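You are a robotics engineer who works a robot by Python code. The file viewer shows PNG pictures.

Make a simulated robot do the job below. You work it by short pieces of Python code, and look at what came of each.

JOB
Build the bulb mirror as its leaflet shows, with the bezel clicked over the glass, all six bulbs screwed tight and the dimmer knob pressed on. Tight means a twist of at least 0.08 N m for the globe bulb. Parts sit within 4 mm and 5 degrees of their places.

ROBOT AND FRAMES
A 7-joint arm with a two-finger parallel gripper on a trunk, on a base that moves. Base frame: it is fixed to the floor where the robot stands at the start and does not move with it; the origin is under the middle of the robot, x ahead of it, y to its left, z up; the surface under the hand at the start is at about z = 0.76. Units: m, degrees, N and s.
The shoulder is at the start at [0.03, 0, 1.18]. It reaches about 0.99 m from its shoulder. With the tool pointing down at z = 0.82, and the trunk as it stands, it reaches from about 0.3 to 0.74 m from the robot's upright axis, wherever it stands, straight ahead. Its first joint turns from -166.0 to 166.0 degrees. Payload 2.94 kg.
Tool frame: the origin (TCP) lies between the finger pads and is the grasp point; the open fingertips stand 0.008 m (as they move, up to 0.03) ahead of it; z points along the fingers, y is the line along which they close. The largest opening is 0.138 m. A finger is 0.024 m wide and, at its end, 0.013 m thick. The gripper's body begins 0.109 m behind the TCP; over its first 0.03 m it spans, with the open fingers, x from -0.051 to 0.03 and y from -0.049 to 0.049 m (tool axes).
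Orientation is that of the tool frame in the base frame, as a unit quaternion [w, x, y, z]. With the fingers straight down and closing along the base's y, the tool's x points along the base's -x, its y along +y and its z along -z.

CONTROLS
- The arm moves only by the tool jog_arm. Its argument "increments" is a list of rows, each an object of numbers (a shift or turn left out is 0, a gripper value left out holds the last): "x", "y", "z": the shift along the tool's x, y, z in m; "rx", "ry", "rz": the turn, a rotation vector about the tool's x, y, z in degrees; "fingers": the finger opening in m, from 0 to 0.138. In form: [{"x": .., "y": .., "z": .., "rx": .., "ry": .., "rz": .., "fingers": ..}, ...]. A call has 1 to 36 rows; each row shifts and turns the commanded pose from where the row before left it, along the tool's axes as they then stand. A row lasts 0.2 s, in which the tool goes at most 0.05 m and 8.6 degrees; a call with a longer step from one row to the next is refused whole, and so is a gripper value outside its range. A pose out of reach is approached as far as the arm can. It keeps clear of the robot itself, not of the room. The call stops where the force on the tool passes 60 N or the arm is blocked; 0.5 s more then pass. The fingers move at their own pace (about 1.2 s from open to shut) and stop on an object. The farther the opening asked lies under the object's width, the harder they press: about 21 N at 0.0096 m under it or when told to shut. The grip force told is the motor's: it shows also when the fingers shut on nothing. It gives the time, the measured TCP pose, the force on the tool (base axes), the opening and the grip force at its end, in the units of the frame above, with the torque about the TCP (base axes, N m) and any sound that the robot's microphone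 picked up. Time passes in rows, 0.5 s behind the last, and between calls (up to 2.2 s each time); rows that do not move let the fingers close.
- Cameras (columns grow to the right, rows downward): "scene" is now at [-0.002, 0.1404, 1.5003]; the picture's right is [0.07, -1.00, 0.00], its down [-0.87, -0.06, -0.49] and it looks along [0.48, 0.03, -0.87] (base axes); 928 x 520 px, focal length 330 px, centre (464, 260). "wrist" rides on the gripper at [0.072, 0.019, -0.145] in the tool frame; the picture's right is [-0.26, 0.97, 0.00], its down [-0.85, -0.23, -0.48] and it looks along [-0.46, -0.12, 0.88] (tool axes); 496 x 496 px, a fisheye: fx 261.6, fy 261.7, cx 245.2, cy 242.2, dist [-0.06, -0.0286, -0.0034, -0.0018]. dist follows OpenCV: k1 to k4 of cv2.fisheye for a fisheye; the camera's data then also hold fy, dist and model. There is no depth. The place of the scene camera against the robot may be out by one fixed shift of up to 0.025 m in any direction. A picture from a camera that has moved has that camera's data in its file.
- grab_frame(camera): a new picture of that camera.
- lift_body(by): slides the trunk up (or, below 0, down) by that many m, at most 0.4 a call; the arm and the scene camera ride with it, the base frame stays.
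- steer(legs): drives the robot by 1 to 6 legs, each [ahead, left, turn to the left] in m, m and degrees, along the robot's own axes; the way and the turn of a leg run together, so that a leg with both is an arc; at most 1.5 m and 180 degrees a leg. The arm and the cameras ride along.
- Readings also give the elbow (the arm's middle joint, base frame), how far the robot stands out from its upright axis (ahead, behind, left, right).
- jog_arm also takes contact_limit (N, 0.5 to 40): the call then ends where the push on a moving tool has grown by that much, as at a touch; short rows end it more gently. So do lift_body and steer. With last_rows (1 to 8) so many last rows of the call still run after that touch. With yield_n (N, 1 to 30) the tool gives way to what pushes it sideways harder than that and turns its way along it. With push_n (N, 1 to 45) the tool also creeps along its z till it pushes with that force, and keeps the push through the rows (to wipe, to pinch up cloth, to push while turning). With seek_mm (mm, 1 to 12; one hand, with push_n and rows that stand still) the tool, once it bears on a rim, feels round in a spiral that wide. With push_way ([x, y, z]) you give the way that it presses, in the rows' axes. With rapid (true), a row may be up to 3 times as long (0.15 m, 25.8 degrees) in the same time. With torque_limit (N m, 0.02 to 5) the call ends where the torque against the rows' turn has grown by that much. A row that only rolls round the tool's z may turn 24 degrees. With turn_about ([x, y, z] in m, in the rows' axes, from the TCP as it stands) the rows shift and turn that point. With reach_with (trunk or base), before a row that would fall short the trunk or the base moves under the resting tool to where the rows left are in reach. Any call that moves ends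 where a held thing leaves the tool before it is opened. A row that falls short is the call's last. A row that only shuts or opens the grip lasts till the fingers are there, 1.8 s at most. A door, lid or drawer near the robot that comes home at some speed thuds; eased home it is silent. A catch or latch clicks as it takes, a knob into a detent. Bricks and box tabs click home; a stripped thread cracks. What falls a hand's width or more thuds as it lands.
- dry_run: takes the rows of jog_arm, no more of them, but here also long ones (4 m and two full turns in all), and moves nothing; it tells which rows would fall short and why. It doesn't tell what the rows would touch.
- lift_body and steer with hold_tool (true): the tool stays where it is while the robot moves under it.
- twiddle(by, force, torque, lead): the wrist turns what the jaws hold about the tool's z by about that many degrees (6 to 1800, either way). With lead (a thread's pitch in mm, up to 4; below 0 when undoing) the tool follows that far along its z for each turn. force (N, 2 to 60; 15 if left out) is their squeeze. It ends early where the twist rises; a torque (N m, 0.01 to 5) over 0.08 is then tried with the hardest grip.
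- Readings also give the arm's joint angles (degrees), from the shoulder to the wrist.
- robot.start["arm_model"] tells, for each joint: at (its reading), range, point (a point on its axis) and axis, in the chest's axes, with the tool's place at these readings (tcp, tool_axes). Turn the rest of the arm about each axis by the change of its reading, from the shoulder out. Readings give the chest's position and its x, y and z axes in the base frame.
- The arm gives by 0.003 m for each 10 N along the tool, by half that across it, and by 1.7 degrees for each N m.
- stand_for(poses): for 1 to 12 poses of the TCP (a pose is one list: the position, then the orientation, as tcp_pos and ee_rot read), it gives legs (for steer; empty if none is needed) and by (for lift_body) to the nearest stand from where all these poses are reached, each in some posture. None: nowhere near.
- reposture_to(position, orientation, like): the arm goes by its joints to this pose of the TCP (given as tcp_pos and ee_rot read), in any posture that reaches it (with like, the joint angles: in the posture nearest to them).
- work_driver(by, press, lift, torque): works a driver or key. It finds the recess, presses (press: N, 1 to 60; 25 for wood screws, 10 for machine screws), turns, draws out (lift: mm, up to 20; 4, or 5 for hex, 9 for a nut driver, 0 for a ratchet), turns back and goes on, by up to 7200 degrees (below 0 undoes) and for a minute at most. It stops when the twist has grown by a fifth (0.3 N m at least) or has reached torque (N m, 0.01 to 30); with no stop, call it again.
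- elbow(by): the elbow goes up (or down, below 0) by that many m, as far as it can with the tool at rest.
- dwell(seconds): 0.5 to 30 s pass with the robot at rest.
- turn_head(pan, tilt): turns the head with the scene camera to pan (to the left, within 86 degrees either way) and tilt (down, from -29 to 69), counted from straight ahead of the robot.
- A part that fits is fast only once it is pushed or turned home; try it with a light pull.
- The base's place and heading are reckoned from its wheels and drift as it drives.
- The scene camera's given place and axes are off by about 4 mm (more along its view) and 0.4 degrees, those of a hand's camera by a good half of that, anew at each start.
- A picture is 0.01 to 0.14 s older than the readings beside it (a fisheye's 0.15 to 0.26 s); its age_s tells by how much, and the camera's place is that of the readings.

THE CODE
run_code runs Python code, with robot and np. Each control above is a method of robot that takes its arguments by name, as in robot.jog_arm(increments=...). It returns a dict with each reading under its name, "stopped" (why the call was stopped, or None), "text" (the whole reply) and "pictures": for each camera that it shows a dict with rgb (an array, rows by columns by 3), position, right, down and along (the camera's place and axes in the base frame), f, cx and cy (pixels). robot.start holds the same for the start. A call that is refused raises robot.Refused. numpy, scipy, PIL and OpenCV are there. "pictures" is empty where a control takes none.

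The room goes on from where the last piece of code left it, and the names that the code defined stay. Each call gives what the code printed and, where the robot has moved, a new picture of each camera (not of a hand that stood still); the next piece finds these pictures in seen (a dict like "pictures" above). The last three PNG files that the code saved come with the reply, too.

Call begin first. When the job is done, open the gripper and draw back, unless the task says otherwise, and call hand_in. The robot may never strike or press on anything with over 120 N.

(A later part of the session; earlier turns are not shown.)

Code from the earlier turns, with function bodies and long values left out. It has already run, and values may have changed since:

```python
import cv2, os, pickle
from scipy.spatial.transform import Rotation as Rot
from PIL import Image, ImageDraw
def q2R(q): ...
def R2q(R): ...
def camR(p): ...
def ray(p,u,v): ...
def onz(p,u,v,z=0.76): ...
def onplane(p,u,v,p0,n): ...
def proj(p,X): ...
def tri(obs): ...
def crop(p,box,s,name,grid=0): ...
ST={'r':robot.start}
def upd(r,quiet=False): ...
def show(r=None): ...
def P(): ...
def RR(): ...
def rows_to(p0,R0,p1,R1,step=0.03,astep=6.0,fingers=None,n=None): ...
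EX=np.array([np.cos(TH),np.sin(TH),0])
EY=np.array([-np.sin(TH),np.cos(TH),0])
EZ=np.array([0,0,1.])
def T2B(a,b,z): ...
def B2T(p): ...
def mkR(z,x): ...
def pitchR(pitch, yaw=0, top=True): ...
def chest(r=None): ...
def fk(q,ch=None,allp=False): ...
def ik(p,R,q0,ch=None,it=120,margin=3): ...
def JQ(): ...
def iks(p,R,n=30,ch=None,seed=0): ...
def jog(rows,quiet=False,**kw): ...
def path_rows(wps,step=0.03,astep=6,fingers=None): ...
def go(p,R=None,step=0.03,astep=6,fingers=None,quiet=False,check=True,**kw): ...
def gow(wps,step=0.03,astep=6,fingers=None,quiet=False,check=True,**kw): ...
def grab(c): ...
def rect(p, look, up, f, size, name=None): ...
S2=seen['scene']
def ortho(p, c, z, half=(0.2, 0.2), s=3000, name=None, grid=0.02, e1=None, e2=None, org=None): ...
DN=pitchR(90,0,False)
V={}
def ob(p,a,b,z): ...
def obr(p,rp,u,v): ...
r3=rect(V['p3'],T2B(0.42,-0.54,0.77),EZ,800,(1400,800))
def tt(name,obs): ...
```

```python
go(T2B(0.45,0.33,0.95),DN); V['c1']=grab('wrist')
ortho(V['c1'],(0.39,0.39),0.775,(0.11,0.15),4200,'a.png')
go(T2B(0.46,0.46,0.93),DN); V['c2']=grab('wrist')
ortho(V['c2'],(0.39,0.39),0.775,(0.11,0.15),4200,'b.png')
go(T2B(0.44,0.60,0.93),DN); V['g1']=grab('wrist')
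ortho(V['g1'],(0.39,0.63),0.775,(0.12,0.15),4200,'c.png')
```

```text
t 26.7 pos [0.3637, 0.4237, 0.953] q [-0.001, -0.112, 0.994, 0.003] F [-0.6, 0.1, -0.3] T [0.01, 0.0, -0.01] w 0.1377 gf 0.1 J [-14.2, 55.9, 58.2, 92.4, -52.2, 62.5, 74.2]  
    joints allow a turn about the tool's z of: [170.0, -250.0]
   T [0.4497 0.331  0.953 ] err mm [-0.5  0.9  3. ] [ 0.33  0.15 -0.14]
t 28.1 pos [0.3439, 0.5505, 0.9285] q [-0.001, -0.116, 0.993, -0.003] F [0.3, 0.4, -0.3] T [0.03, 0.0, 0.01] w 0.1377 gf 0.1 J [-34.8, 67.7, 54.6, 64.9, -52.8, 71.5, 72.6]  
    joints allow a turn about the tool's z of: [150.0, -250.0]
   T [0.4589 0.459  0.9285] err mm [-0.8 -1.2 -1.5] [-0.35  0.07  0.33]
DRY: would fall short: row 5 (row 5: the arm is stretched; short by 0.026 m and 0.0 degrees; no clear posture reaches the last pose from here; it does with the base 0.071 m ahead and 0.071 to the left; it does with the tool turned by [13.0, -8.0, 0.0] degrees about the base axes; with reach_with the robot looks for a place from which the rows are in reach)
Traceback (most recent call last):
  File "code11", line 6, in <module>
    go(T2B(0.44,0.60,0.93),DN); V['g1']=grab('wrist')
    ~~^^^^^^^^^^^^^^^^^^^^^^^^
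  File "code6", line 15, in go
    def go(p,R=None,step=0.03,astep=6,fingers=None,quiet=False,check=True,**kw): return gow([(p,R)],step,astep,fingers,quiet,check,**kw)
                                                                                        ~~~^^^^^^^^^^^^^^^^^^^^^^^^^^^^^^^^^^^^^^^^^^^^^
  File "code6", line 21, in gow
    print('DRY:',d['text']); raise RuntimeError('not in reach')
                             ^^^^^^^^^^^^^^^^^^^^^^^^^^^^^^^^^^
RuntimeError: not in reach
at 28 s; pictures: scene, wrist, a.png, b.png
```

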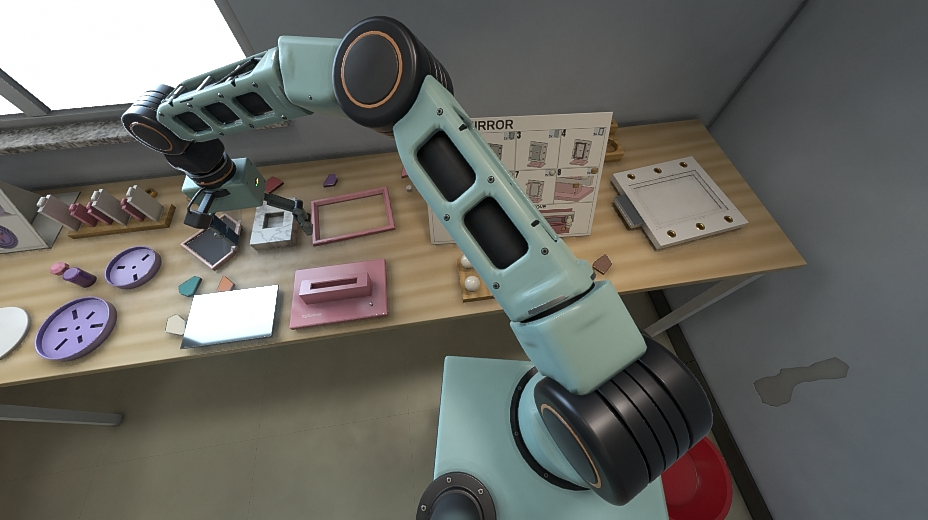

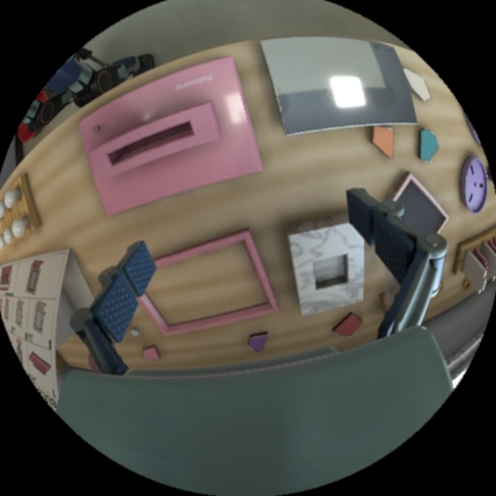

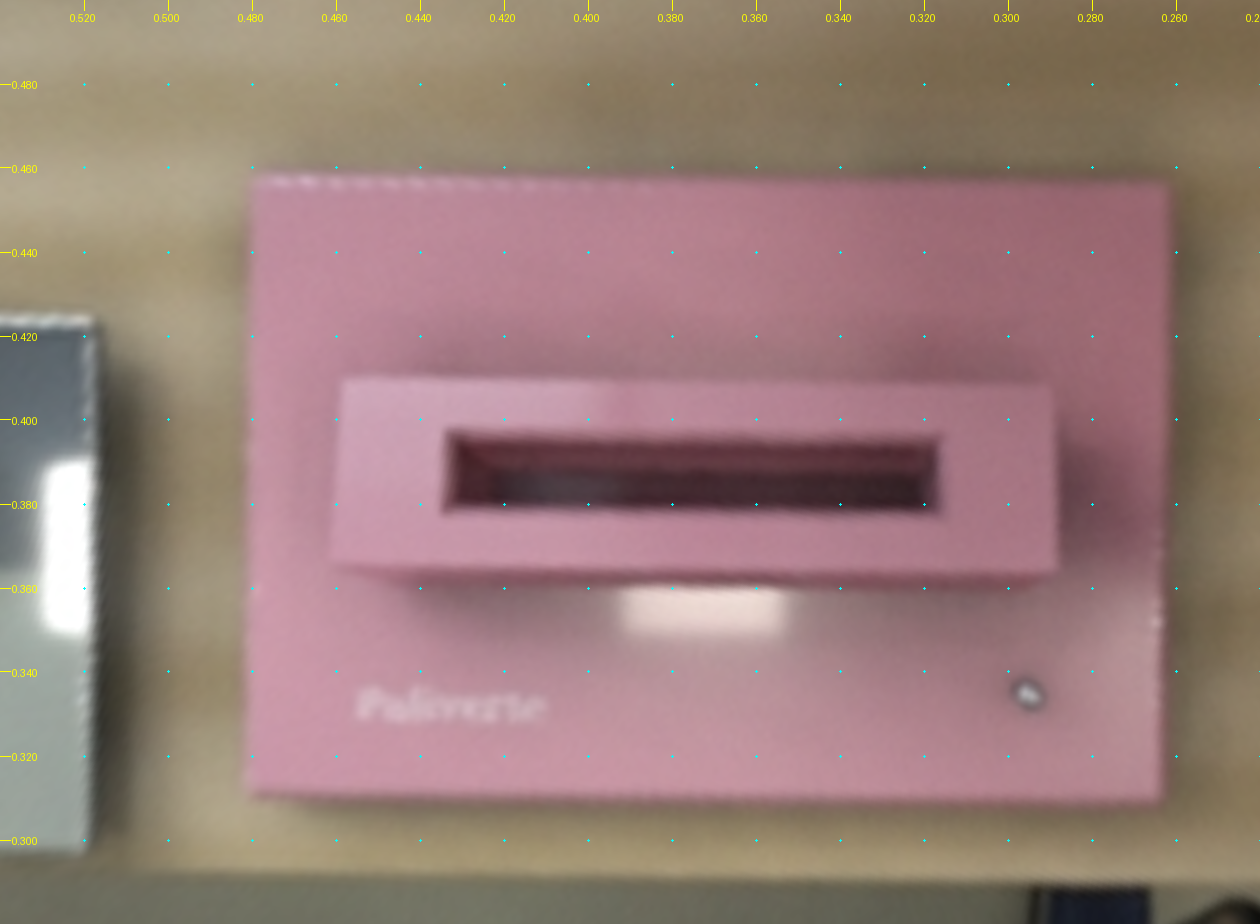

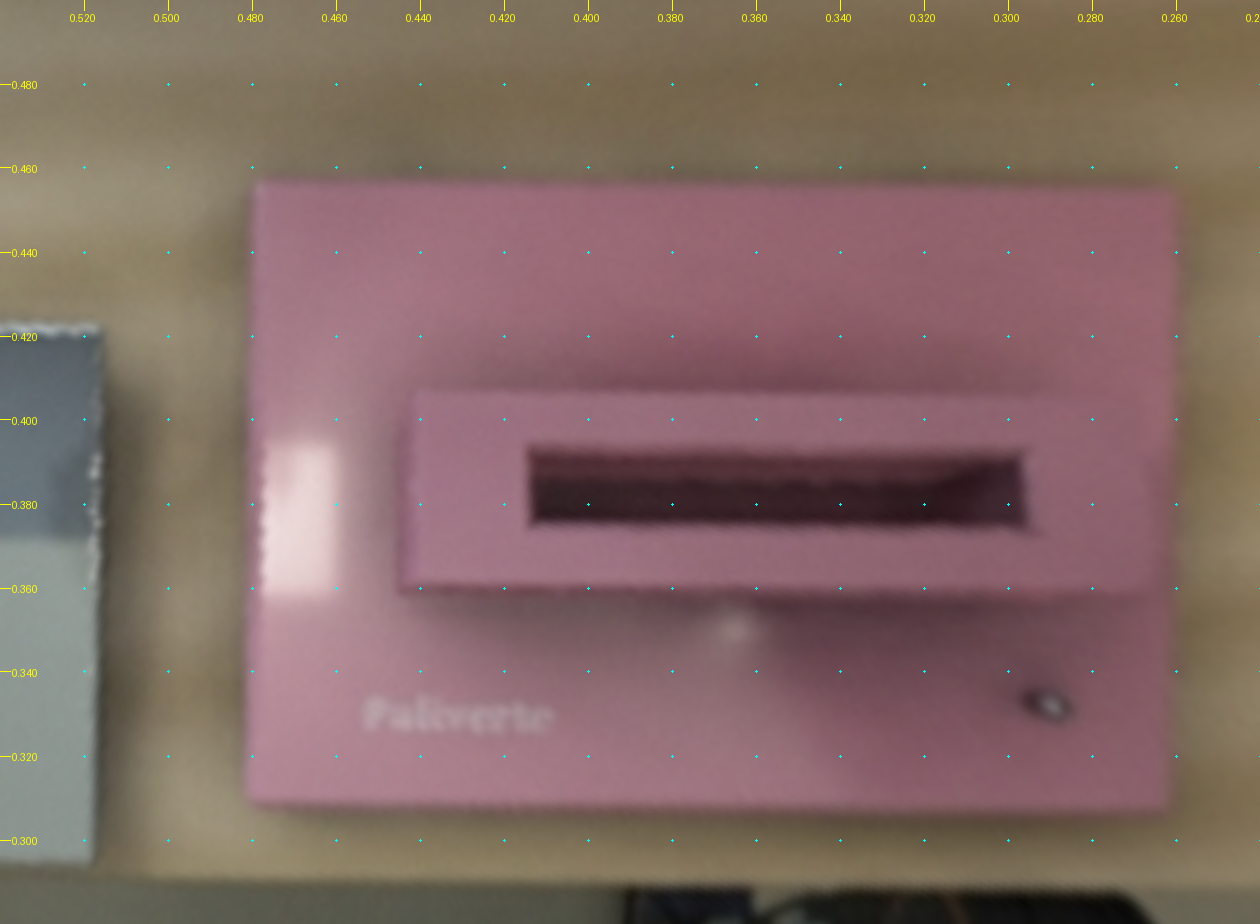

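```python
def look(name=None,c='wrist',t=0.6):
    upd(robot.dwell(seconds=t),True); p=grab(c); p['tcp']=P(); p['R']=RR(); p['w']=ST['r']['grip_width']
    if name: V[name]=p
    return p
look('c2')
go(T2B(0.42,0.58,0.93),pitchR(78,20,False)); look('g1')
ortho(V['g1'],(0.38,0.62),0.775,(0.11,0.15),4200,'a.png')
gow([(T2B(0.37,0.58,0.92),pitchR(45,20,False)),(T2B(0.34,0.58,0.86),pitchR(15,15,False))]); look('g2'); print(B2T(V['g2']['position']),ST['r']['elbow'])
rg2=rect(V['g2'],T2B(0.35,0.56,0.77),EZ,700,(1400,700),'b.png')
```

```text
t 30.1 pos [0.2783, 0.66, 0.9306] q [0.102, -0.281, 0.954, 0.026] F [0.4, -0.7, 0.2] T [0.0, 0.04, -0.04] w 0.1377 gf 0.1 J [-51.2, 71.4, 52.7, 55.0, -63.5, 68.3, 65.1]  
    joints allow a turn about the tool's z of: [110.0, -240.0]
   T [0.4196 0.5805 0.9306] err mm [-0.5  0.4  0.6] [-0.33 -0.3  -0.22]
t 33.5 pos [0.1993, 0.6419, 0.8604] q [0.589, -0.193, 0.77, 0.15] F [0.4, -0.3, 0.0] T [0.0, 0.0, 0.0] w 0.1377 gf 0.1 J [-81.8, 77.5, 20.9, 82.9, -119.8, 82.0, 151.9]  
    joints allow a turn about the tool's z of: [50.0, -330.0]
   T [0.3386 0.5806 0.8604] err mm [-1.5  0.3  0.4] [0.13 0.2  0.3 ]
[0.1813 0.5579 0.8282] [0.0677, 0.3569, 1.2295]
at 34 s; pictures: scene, wrist, a.png, b.png
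```

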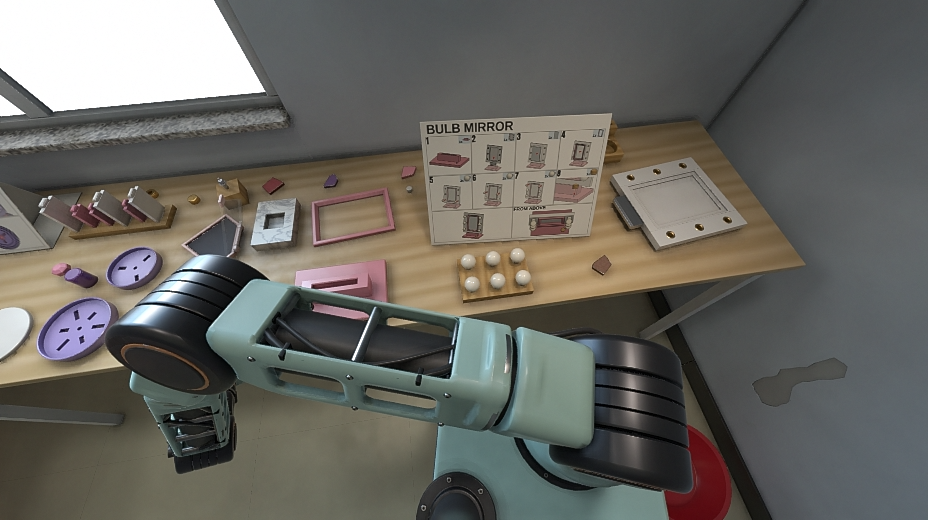

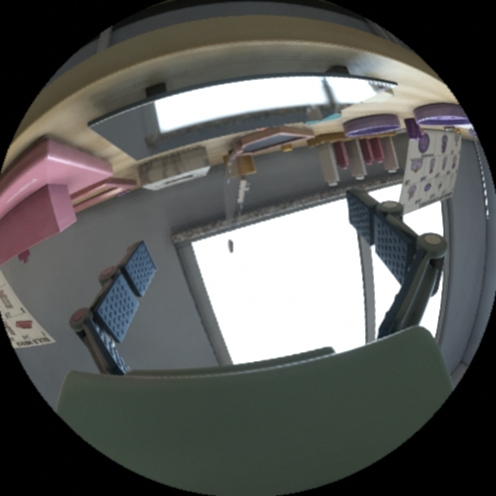

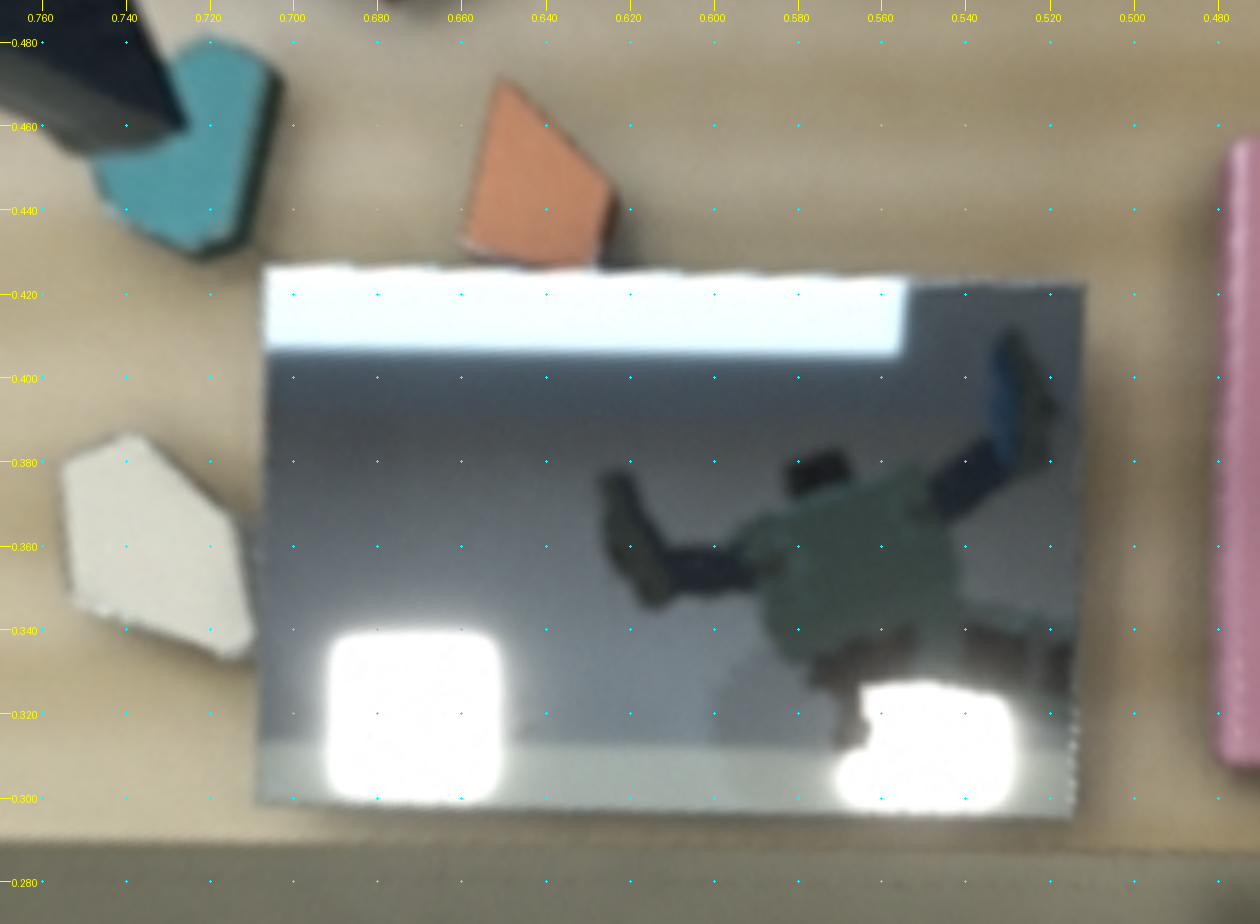

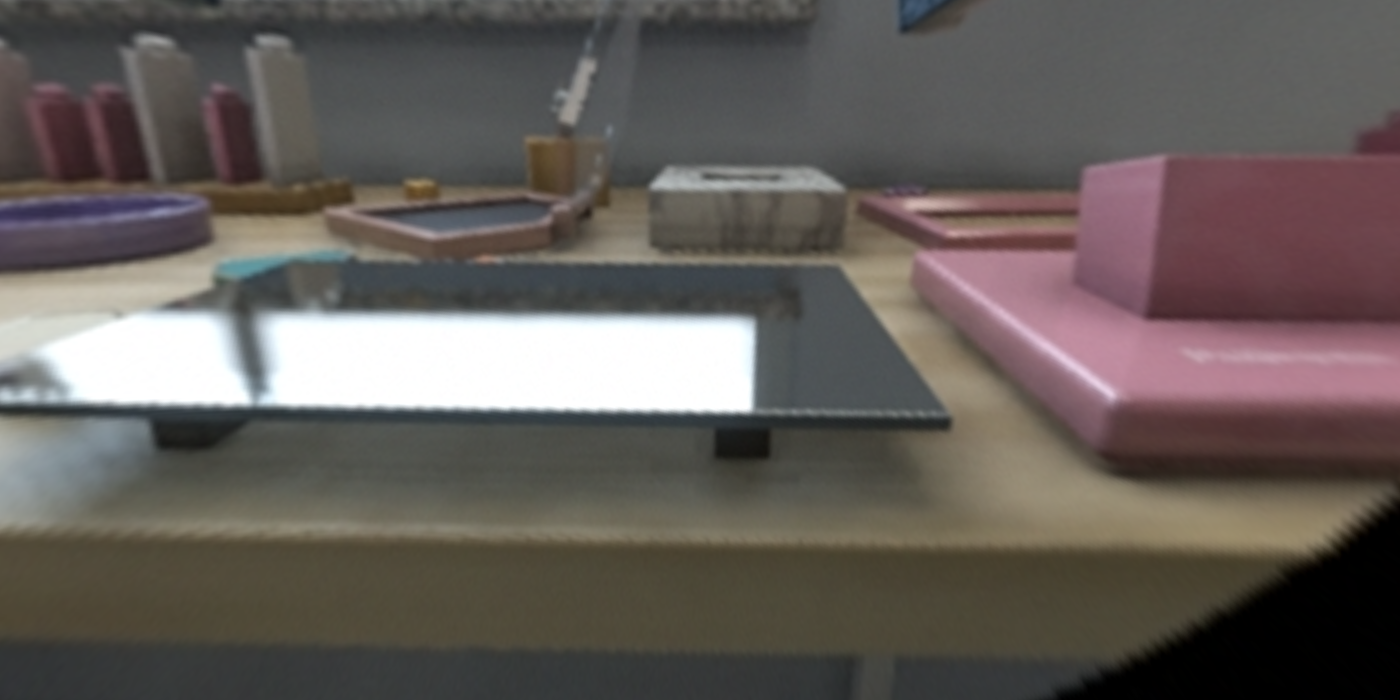

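```python
for uv in ((950,413),(950,428),(742,457),(742,540),(742,645),(1110,397),(1110,470)):
    print(uv,[B2T(onplane(rg2,*uv,T2B(a,0,0),EX)) for a in (0.287,0.298,0.309)])
Rv=mkR(T2B(0.35,1,0.1),T2B(0.5,0,-0.85))
pv=T2B(0.36,0.42,1.16)
for o in iks(pv,Rv,6)[:4]: print(o)
gow([(T2B(0.34,0.58,1.0),pitchR(15,35,False)),(pv,Rv)])
print(ST['r']['elbow'])
```

```text
(950, 413) [array([0.287 , 0.5182, 0.781 ]), array([0.298 , 0.5141, 0.7761]), array([0.309 , 0.5099, 0.7712])]
(950, 428) [array([0.287 , 0.5179, 0.7783]), array([0.298 , 0.5137, 0.7731]), array([0.309 , 0.5096, 0.7679])]
(742, 457) [array([0.287 , 0.5521, 0.7727]), array([0.298 , 0.5515, 0.7669]), array([0.309 , 0.5509, 0.7612])]
(742, 540) [array([0.287 , 0.5518, 0.7564]), array([0.298 , 0.5512, 0.7489]), array([0.309 , 0.5506, 0.7414])]
(742, 645) [array([0.287 , 0.5514, 0.7335]), array([0.298 , 0.5507, 0.7237]), array([0.309 , 0.55  , 0.7138])]
(1110, 397) [array([0.287 , 0.4927, 0.784 ]), array([0.298 , 0.4859, 0.7794]), array([0.309 , 0.4791, 0.7748])]
(1110, 470) [array([0.287 , 0.4902, 0.7707]), array([0.298 , 0.4831, 0.7647]), array([0.309 , 0.4761, 0.7587])]
(np.float64(5.489961239090974), array([  86.,  -43.,  131.,  142.,  -23., -103.,    3.]), array([0.04, 0.26, 1.43]))
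DRY: would fall short: row 10, 11, 12, 13, 14 (row 10: joint 5, 7 at its end (1 is at the shoulder); short by 0.018 m and 4.0 degrees; another posture of the arm reaches the last pose; with reach_with the robot looks for a place from which the rows are in reach)
Traceback (most recent call last):
  File "code13", line 7, in <module>
    gow([(T2B(0.34,0.58,1.0),pitchR(15,35,False)),(pv,Rv)])
    ~~~^^^^^^^^^^^^^^^^^^^^^^^^^^^^^^^^^^^^^^^^^^^^^^^^^^^^
  File "code6", line 21, in gow
    print('DRY:',d['text']); raise RuntimeError('not in reach')
                             ^^^^^^^^^^^^^^^^^^^^^^^^^^^^^^^^^^
RuntimeError: not in reach
at 34 s; pictures: scene, wrist
```

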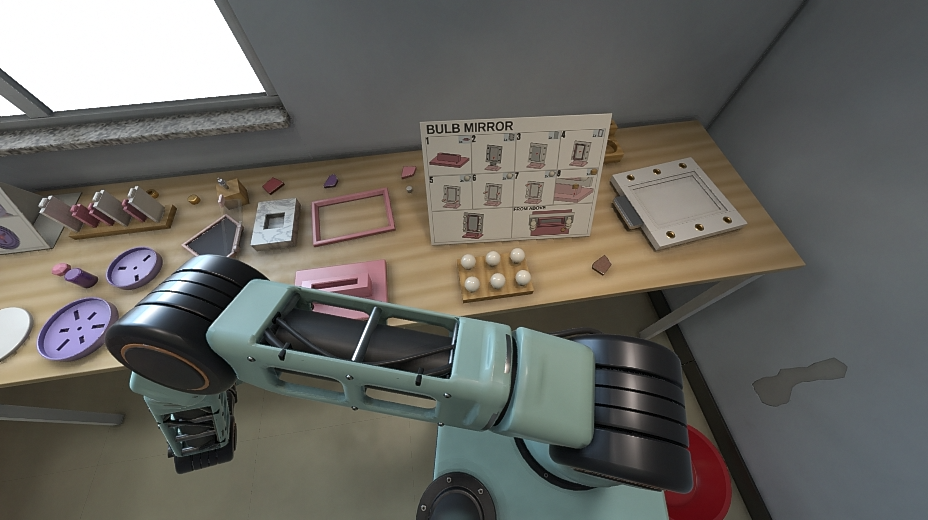

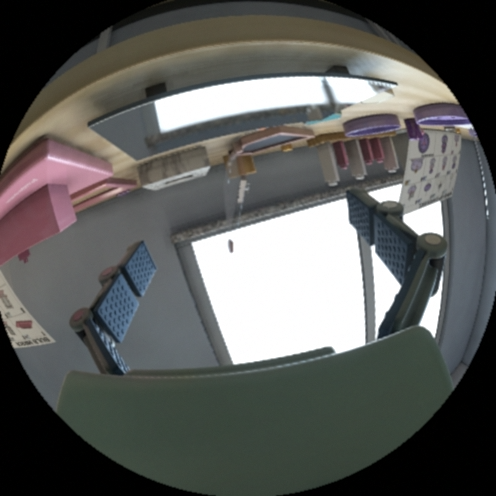

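```python
Rv=pitchR(100,35,False); pv=T2B(0.30,0.33,1.24)
gow([(T2B(0.36,0.54,0.98),pitchR(55,20,False)),(T2B(0.36,0.42,1.12),pitchR(85,30,False)),(pv,Rv)])
upd(robot.turn_head(pan=45,tilt=35))
def fing(w,n=1,quiet=False): return jog([dict(fingers=float(w))]+[dict()]*n,quiet)
ims=[]
for w in (0.138,0.122,0.06,0.034,0.018,0.0):
    fing(w,2); p=look('f%d'%(w*1000),'scene'); look('fw%d'%(w*1000),'wrist',0.5)
    R=RR()
    ims.append(ortho(p,(-0.045,0),0.012,(0.085,0.1),2400,None,0.02,R[:,2],-R[:,1],P()))
sh=Image.new('RGB',(ims[0].width*3,ims[0].height*2))
for i,m in enumerate(ims): sh.paste(m,((i%3)*m.width,(i//3)*m.height))
sh.save('a.png')
sh=Image.new('RGB',(496*3,496*2))
for i,w in enumerate((0.138,0.122,0.06,0.034,0.018,0.0)): sh.paste(Image.fromarray(V['fw%d'%(w*1000)]['rgb']),((i%3)*496,(i//3)*496))
sh.save('b.png')
```

```text
t 38.5 pos [0.2184, 0.3892, 1.2393] q [-0.078, -0.405, 0.91, -0.036] F [0.2, -0.1, 0.8] T [-0.02, -0.01, 0.0] w 0.1377 gf 0.0 J [-12.2, 32.6, 78.0, 82.4, -25.5, 97.6, 40.5]  
    joints allow a turn about the tool's z of: [150.0, -230.0]
   T [0.3004 0.3301 1.2393] err mm [ 0.3  0.2 -0.7] [ 0.02 -0.19 -0.  ]
t 39.9 pos [0.2187, 0.3891, 1.2391] q [-0.078, -0.405, 0.91, -0.037] F [-0.9, 0.8, 0.0] T [-0.03, -0.02, 0.03] w 0.1377 gf 0.0 J [-12.4, 32.7, 77.9, 82.2, -25.6, 97.7, 40.5]  
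t 40.6 pos [0.2187, 0.3891, 1.2391] q [-0.078, -0.405, 0.91, -0.037] F [-0.2, -0.1, 0.6] T [0.02, -0.02, -0.01] w 0.1377 gf 0.0 J [-12.4, 32.7, 77.9, 82.2, -25.6, 97.7, 40.5]  
    mean force: [-0.2, 0.12, -0.58] | joints allow a turn about the tool's z of: [150.0, -230.0]
t 42.7 pos [0.2187, 0.3891, 1.2391] q [-0.078, -0.405, 0.91, -0.037] F [0.2, 0.0, 0.2] T [0.02, 0.0, -0.01] w 0.1221 gf 0.0 J [-12.4, 32.7, 77.9, 82.2, -25.6, 97.7, 40.5]  
    mean force: [-0.08, 0.05, -0.39] | joints allow a turn about the tool's z of: [150.0, -230.0]
t 45.2 pos [0.2187, 0.3891, 1.2391] q [-0.078, -0.405, 0.91, -0.037] F [-0.1, 0.2, -0.2] T [0.01, 0.0, 0.01] w 0.0605 gf 0.0 J [-12.4, 32.7, 77.9, 82.2, -25.6, 97.7, 40.5]  
    mean force: [0.06, -0.07, 0.01] | joints allow a turn about the tool's z of: [150.0, -230.0]
t 47.3 pos [0.2187, 0.3891, 1.2391] q [-0.078, -0.405, 0.91, -0.037] F [-0.2, 0.2, 0.1] T [-0.02, 0.0, -0.01] w 0.0343 gf 0.0 J [-12.4, 32.7, 77.9, 82.2, -25.6, 97.7, 40.5]  
    mean force: [-0.12, 0.21, -0.36] | joints allow a turn about the tool's z of: [150.0, -230.0]
t 49.5 pos [0.2187, 0.3891, 1.2391] q [-0.078, -0.405, 0.91, -0.037] F [-0.8, 0.1, -1.1] T [-0.02, 0.01, -0.02] w 0.0184 gf 0.0 J [-12.4, 32.7, 77.9, 82.2, -25.6, 97.7, 40.5]  
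    mean force: [-0.02, -0.07, 0.14] | joints allow a turn about the tool's z of: [150.0, -230.0]
t 51.5 pos [0.2187, 0.3891, 1.2391] q [-0.078, -0.405, 0.91, -0.037] F [-0.6, -0.3, 0.5] T [-0.01, 0.03, 0.01] w 0.0 gf 15.0 J [-12.4, 32.7, 77.9, 82.2, -25.6, 97.7, 40.5]  
    mean force: [0.04, 0.16, -0.33] | joints allow a turn about the tool's z of: [150.0, -230.0]
at 53 s; pictures: scene, wrist, a.png, b.png
```

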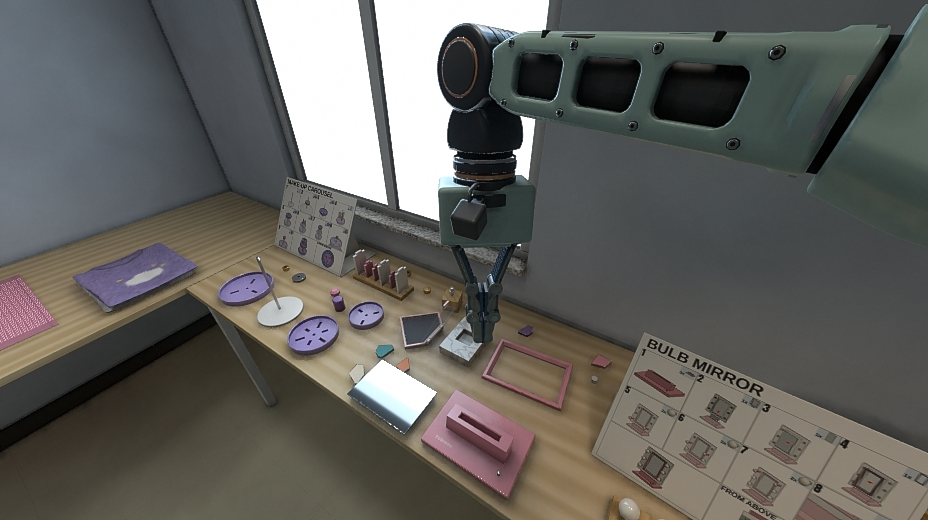

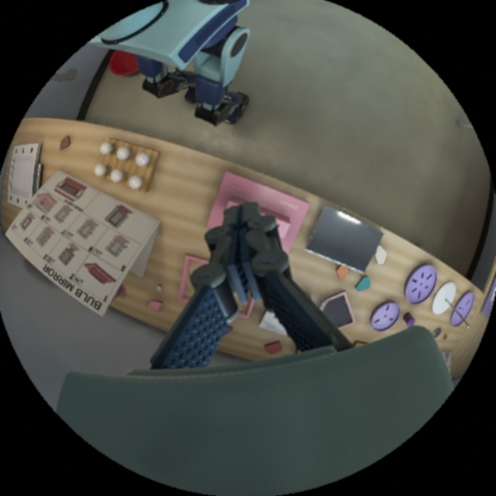

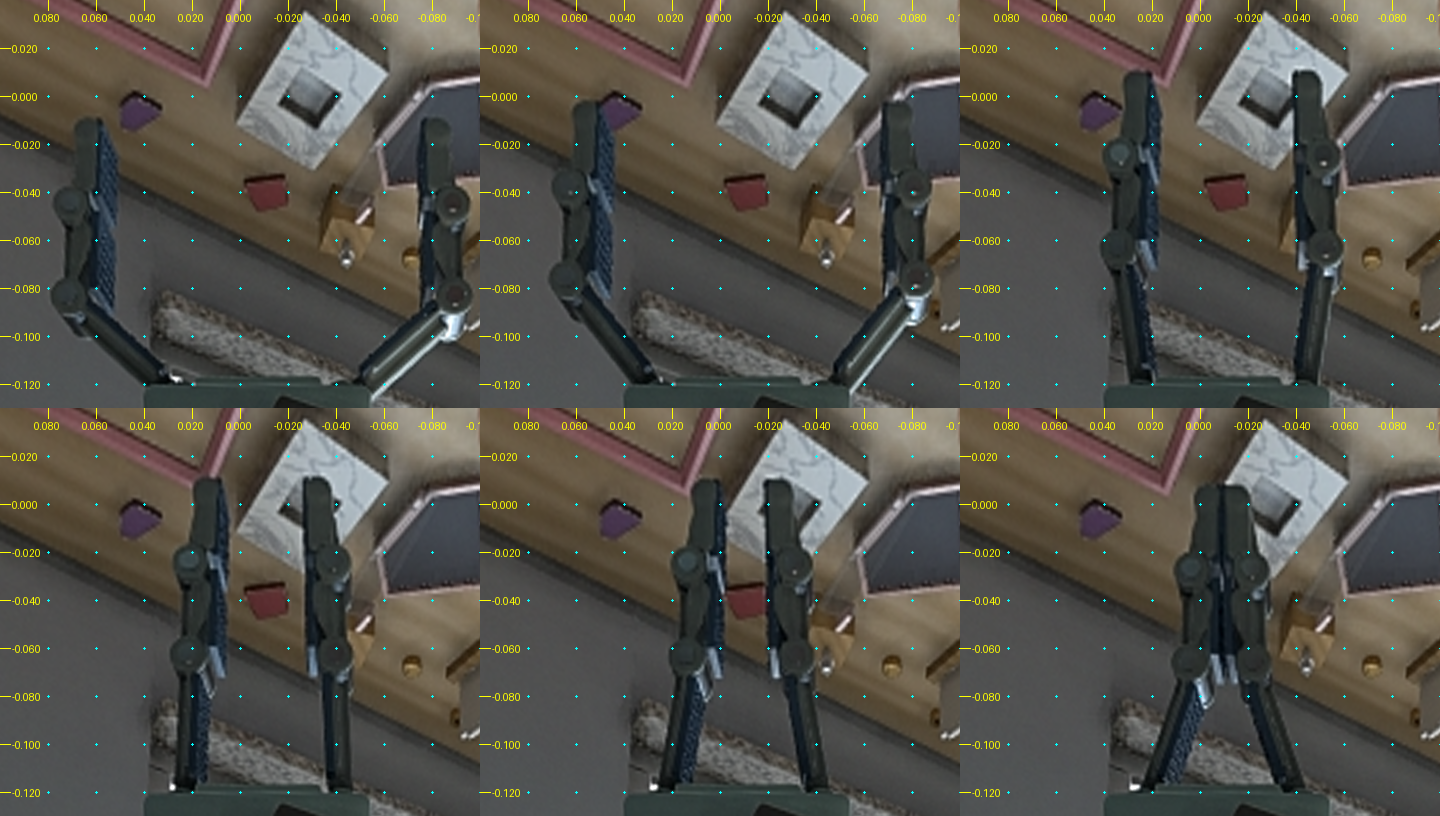

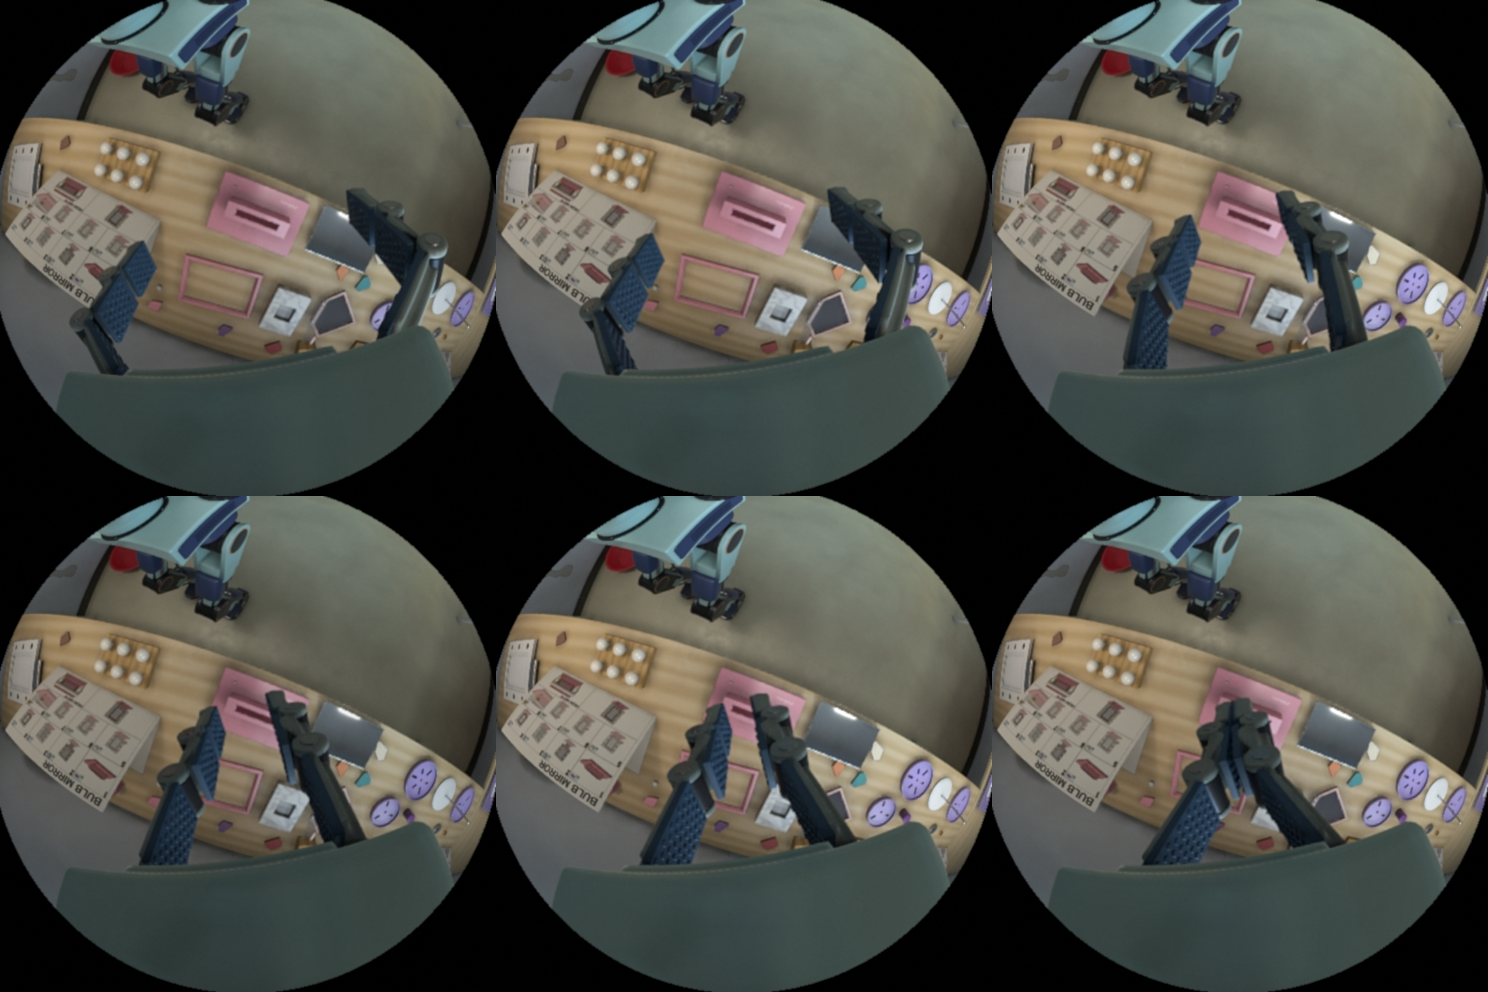

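```python
def tipz(w): return 0.030-0.06*(1-np.sqrt(1-((w-0.045)/0.12)**2))
upd(robot.turn_head(pan=0,tilt=58),True)
fing(0.138,1,True)
go(T2B(0.38,0.1,1.05),DN,quiet=True)
def camtcp(c,R): return np.array(c)-R@np.array([0.072,0.019,-0.145])
i=0
for yaw,pit,c in ((0,85,(0.34,0.0,1.07)),(60,85,(0.35,-0.03,1.07)),(120,90,(0.39,-0.02,1.08)),(60,90,(0.33,0.05,1.05)),(0,62,(0.25,0.0,1.03)),(-60,85,(0.34,0.03,1.07)),(-120,90,(0.39,0.03,1.08)),(-170,90,(0.40,0.0,1.09)),(-80,70,(0.36,0.11,1.06))):
    R=pitchR(pit,yaw,False); p=camtcp(T2B(*c),R)
    try:
        go(p,R,astep=8,quiet=True); look('k%d'%i); print(i,B2T(P()),JQ()); i+=1
    except RuntimeError as e: print('skip',yaw)
NK=i
sh=Image.new('RGB',(496*3,496*3))
for i in range(NK): sh.paste(Image.fromarray(V['k%d'%i]['rgb']),((i%3)*496,(i//3)*496))
sh.save('b.png')
```

```text
0 [ 0.4253 -0.0193  0.9322] [ 35.8  36.8  55.3 128.2 -55.7  36.7  47. ]
1 [0.4081 0.0331 0.9318] [ 39.9  47.1  68.1 128.9 -62.   45.1  -3.1]
2 [0.37   0.0524 0.9357] [ 39.   53.2  75.8 132.5 -67.9  56.6 -51. ]
3 [0.3824 0.1038 0.9049] [ 22.1  48.9  62.9 128.8 -66.6  47.2  14.2]
DRY: would fall short: row 7, 8, 9 (row 7: joint 4 at its end (1 is at the shoulder); short by 0.015 m and 7.0 degrees; the last pose is in reach with the trunk moved by -0.15 m; with reach_with the robot looks for a place from which the rows are in reach)
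skip 0
4 [ 0.3661 -0.0539  0.9323] [ 30.8  25.6  43.4 136.3 -46.8  30.1  98.3]
5 [ 0.3381 -0.023   0.9344] [ 23.1  20.4  35.9 139.6 -27.7  26.1 143.3]
6 [0.3259 0.0069 0.9457] [-13.   14.    2.7 141.3  -1.3  24.9 173.6]
7 [ 0.3611 -0.0091  0.9472] [-27.7  19.6   1.3 136.  -39.8  33.  131.1]
at 81 s; pictures: scene, wrist, b.png
```

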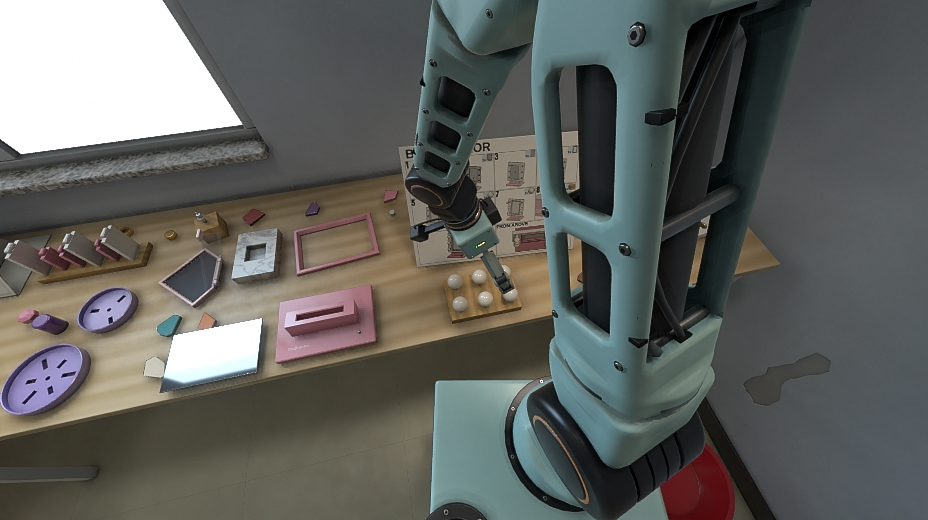

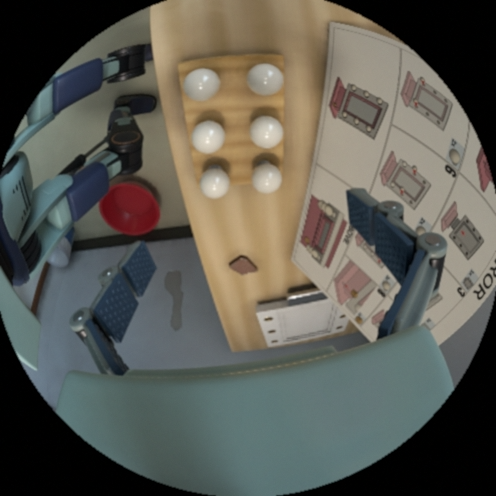

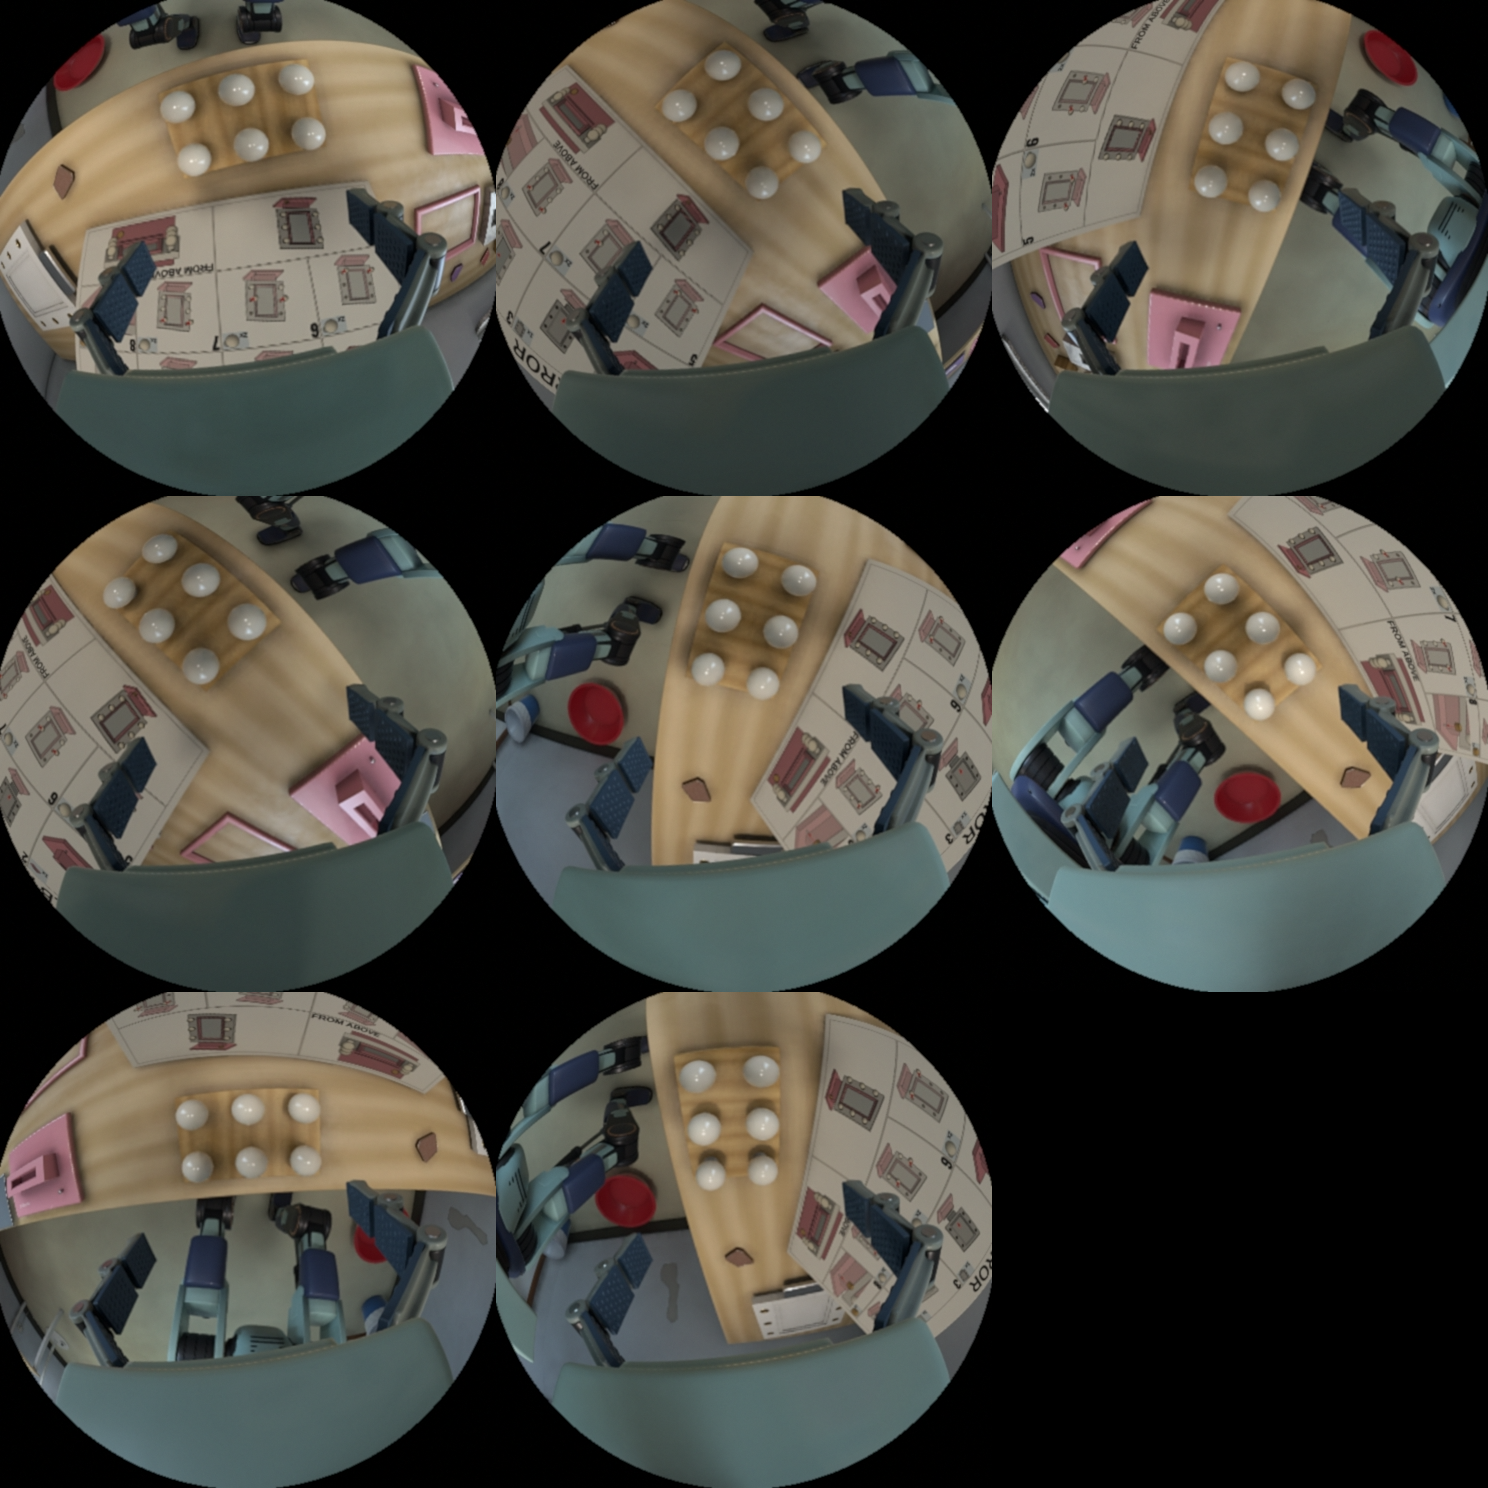

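```python
from scipy.optimize import least_squares
from scipy import ndimage as ndi
def sph_obs(p,C,r0=0.017,ch='sat'):
    # centre direction of a sphere from its silhouette
    d=np.linalg.norm(C-p['position']); f=8*261.
    look_=np.array(C,float)
    for it in range(3):
        rp=rect(p,look_,np.cross(p['right'],look_-p['position']),f,(500,500)); im=rp['rgb'].astype(float)
        g=(im[...,2]+2)/(im[...,0]+2) if ch=='sat' else im.mean(2)
        g=ndi.gaussian_filter(g,3); R0=f*r0/d
        pts=[]
        for t in np.linspace(0,2*np.pi,72,endpoint=False):
            rr=np.arange(R0*0.72,R0*1.28,0.5); v=ndi.map_coordinates(g,[250+rr*np.sin(t),250+rr*np.cos(t)],order=1)
            dv=-np.gradient(v); k=dv.argmax(); pts.append((250+rr[k]*np.cos(t),250+rr[k]*np.sin(t)))
        pts=np.array(pts)
        s=least_squares(lambda x:np.hypot(*(pts-x[:2]).T)-x[2],[250,250,R0],loss='cauchy',f_scale=1.5)
        look_=p['position']+ray(rp,*s.x[:2])*d
    return proj(p,look_),np.sin(np.arctan(s.x[2]/f))*d,np.median(np.abs(s.fun))
BC=[T2B(a,b,0.82) for a in (0.336,0.395) for b in (0.058,-0.001,-0.06)]
KV=[V['k%d'%i] for i in range(NK)]
OB=[]
for j in range(6):
    o=[sph_obs(p,BC[j]) for p in KV]
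    X,e=tri([(p,*oo[0]) for p,oo in zip(KV,o)]); BC[j]=X
    o=[sph_obs(p,BC[j]) for p in KV]
    print(j,B2T(X),e,np.round([oo[1]*1000 for oo in o],1))
    for i,oo in enumerate(o): OB.append((i,j,oo[0]))
for p in KV: print(p['R'].T@(p['position']-p['tcp']),np.degrees(Rot.from_matrix(p['R'].T@camR(p)).as_rotvec()))
```

```text
0 [0.3378 0.0596 0.8075] [[-0.9, -0.6], [0.1, 1.2], [0.8, -0.7], [1.2, 0.6], [1.0, -0.2], [0.4, 0.6], [0.1, -0.1], [0.4, 0.1]] [17.7 17.6 17.8 17.7 17.8 18.  17.9 17.5]
1 [ 0.3364 -0.0009  0.8073] [[-0.8, -0.5], [0.3, 1.3], [0.7, -0.7], [1.3, 0.4], [1.1, -0.4], [0.5, 0.8], [0.4, 0.2], [0.5, -0.0]] [17.9 17.8 17.8 17.8 18.  17.8 17.7 17.8]
2 [ 0.3349 -0.0616  0.8073] [[-0.9, -0.3], [0.4, 1.2], [0.7, -0.5], [0.8, -0.2], [1.1, -0.0], [0.3, 0.5], [0.2, 0.4], [0.4, -0.4]] [17.8 17.9 18.1 17.8 17.7 17.8 17.7 17.5]
3 [0.3983 0.0582 0.8077] [[-0.7, -0.7], [0.5, 1.2], [0.9, -1.0], [1.0, 0.6], [1.0, 0.1], [0.2, 0.5], [0.1, -0.2], [0.4, 0.1]] [17.8 17.8 17.9 17.8 17.8 17.9 17.7 17.7]
4 [ 0.3969 -0.0022  0.8077] [[-0.7, -0.6], [0.4, 1.4], [0.9, -0.9], [1.0, 0.4], [0.9, -0.1], [0.3, 0.8], [0.4, -0.1], [0.5, -0.0]] [17.9 17.8 17.8 17.8 18.  17.9 17.5 17.8]
5 [ 0.3957 -0.0629  0.807 ] [[-0.6, -0.5], [0.4, 1.3], [0.9, -0.7], [0.8, -0.1], [0.7, -0.3], [0.3, 0.5], [0.4, 0.1], [0.5, -0.1]] [17.8 17.7 17.8 17.7 17.8 17.8 17.6 18. ]
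[ 0.0704  0.0208 -0.145 ] [-19.8131 -26.0666 102.7614]
[ 0.0719  0.0191 -0.1458] [-19.8977 -25.91   102.877 ]
[ 0.0714  0.0185 -0.145 ] [-19.6853 -26.1228 102.6493]
[ 0.0718  0.0178 -0.1446] [-19.7809 -25.918  102.6609]
[ 0.0712  0.0192 -0.1456] [-19.9536 -26.04   102.6659]
[ 0.0719  0.0198 -0.146 ] [-19.859  -25.8993 102.8872]
[ 0.0716  0.0201 -0.1444] [-19.7663 -26.019  102.563 ]
[ 0.0714  0.02   -0.1453] [-19.8839 -25.9438 102.6405]
at 81 s; pictures: none, as the robot has not moved
```

```python
def corr(p,x):
    R=camR(p); q=dict(p); Rn=R@Rot.from_rotvec(x[3:6]).as_matrix()
    q['position']=p['position']+R@x[:3]; q['right'],q['down'],q['along']=Rn.T; return q
tc=np.mean([p['R'].T@(p['position']-p['tcp']) for p in KV],0); Rc=Rot.from_matrix([p['R'].T@camR(p) for p in KV]).mean().as_matrix()
def fromtcp(p):
    q=dict(p); q['position']=p['tcp']+p['R']@tc; q['right'],q['down'],q['along']=(p['R']@Rc).T; return q
def mixv(p):
    q=fromtcp(p); q['position']=(q['position']+p['position'])/2
    q['right'],q['down'],q['along']=Rot.from_matrix([camR(p),camR(q)]).mean().as_matrix().T; return q
for nm,VV in (('given',KV),('tcp',[fromtcp(p) for p in KV]),('mix',[mixv(p) for p in KV])):
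    def res(x):
        C=[corr(p,x) for p in VV]; X=x[6:].reshape(-1,3)
        return np.r_[np.concatenate([proj(C[i],X[j])-uv for i,j,uv in OB]),x[:3]/0.002*0.5,x[3:6]/0.004*0.5]
    s=least_squares(res,np.r_[np.zeros(6),np.array(BC).ravel()])
    print(nm,'rms',np.sqrt(np.mean(s.fun[:-6]**2)),s.x[:3]*1000,np.degrees(s.x[3:6]),B2T(s.x[6:9]))
    print(np.array([s.fun[:-6].reshape(6,NK,2)[:,i].mean(0) for i in range(NK)]).round(2).T)
a=grab('wrist');upd(robot.dwell(seconds=0.5),True);b=grab('wrist');print(a['position'],b['position'],V['k7']['position'],P(),V['k7']['tcp'])
```

```text
given rms 0.5650752958510322 [0.7056 0.2483 0.7001] [ 0.0692  0.0326 -0.182 ] [0.3378 0.0593 0.8082]
[[-1.02 -0.04  0.35  0.33  0.68 -0.15 -0.27  0.12]
 [-0.67  1.3  -0.74  0.   -0.29  0.49 -0.08 -0.06]]
tcp rms 0.3208978953736944 [ 0.2762  0.5562 -1.3134] [-0.0288 -0.0091  0.1133] [0.337  0.06   0.8073]
[[ 0.06  0.54 -0.65 -0.1  -0.17  0.07  0.08  0.17]
 [-0.46  0.29 -0.39 -0.02  0.3   0.28  0.13 -0.15]]
mix rms 0.3551101984361024 [ 0.471   0.3595 -0.2008] [ 0.0217  0.0153 -0.0327] [0.3374 0.0596 0.8078]
[[-0.47  0.25 -0.15  0.1   0.25 -0.04 -0.09  0.15]
 [-0.57  0.79 -0.56 -0.01  0.01  0.39  0.03 -0.1 ]]
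[0.3266 0.1878 1.0592] [0.3267 0.1878 1.0592] [0.3266 0.1878 1.0592] [0.3539 0.0724 0.9472] [0.3539 0.0724 0.9472]
at 82 s; pictures: scene, wrist
```

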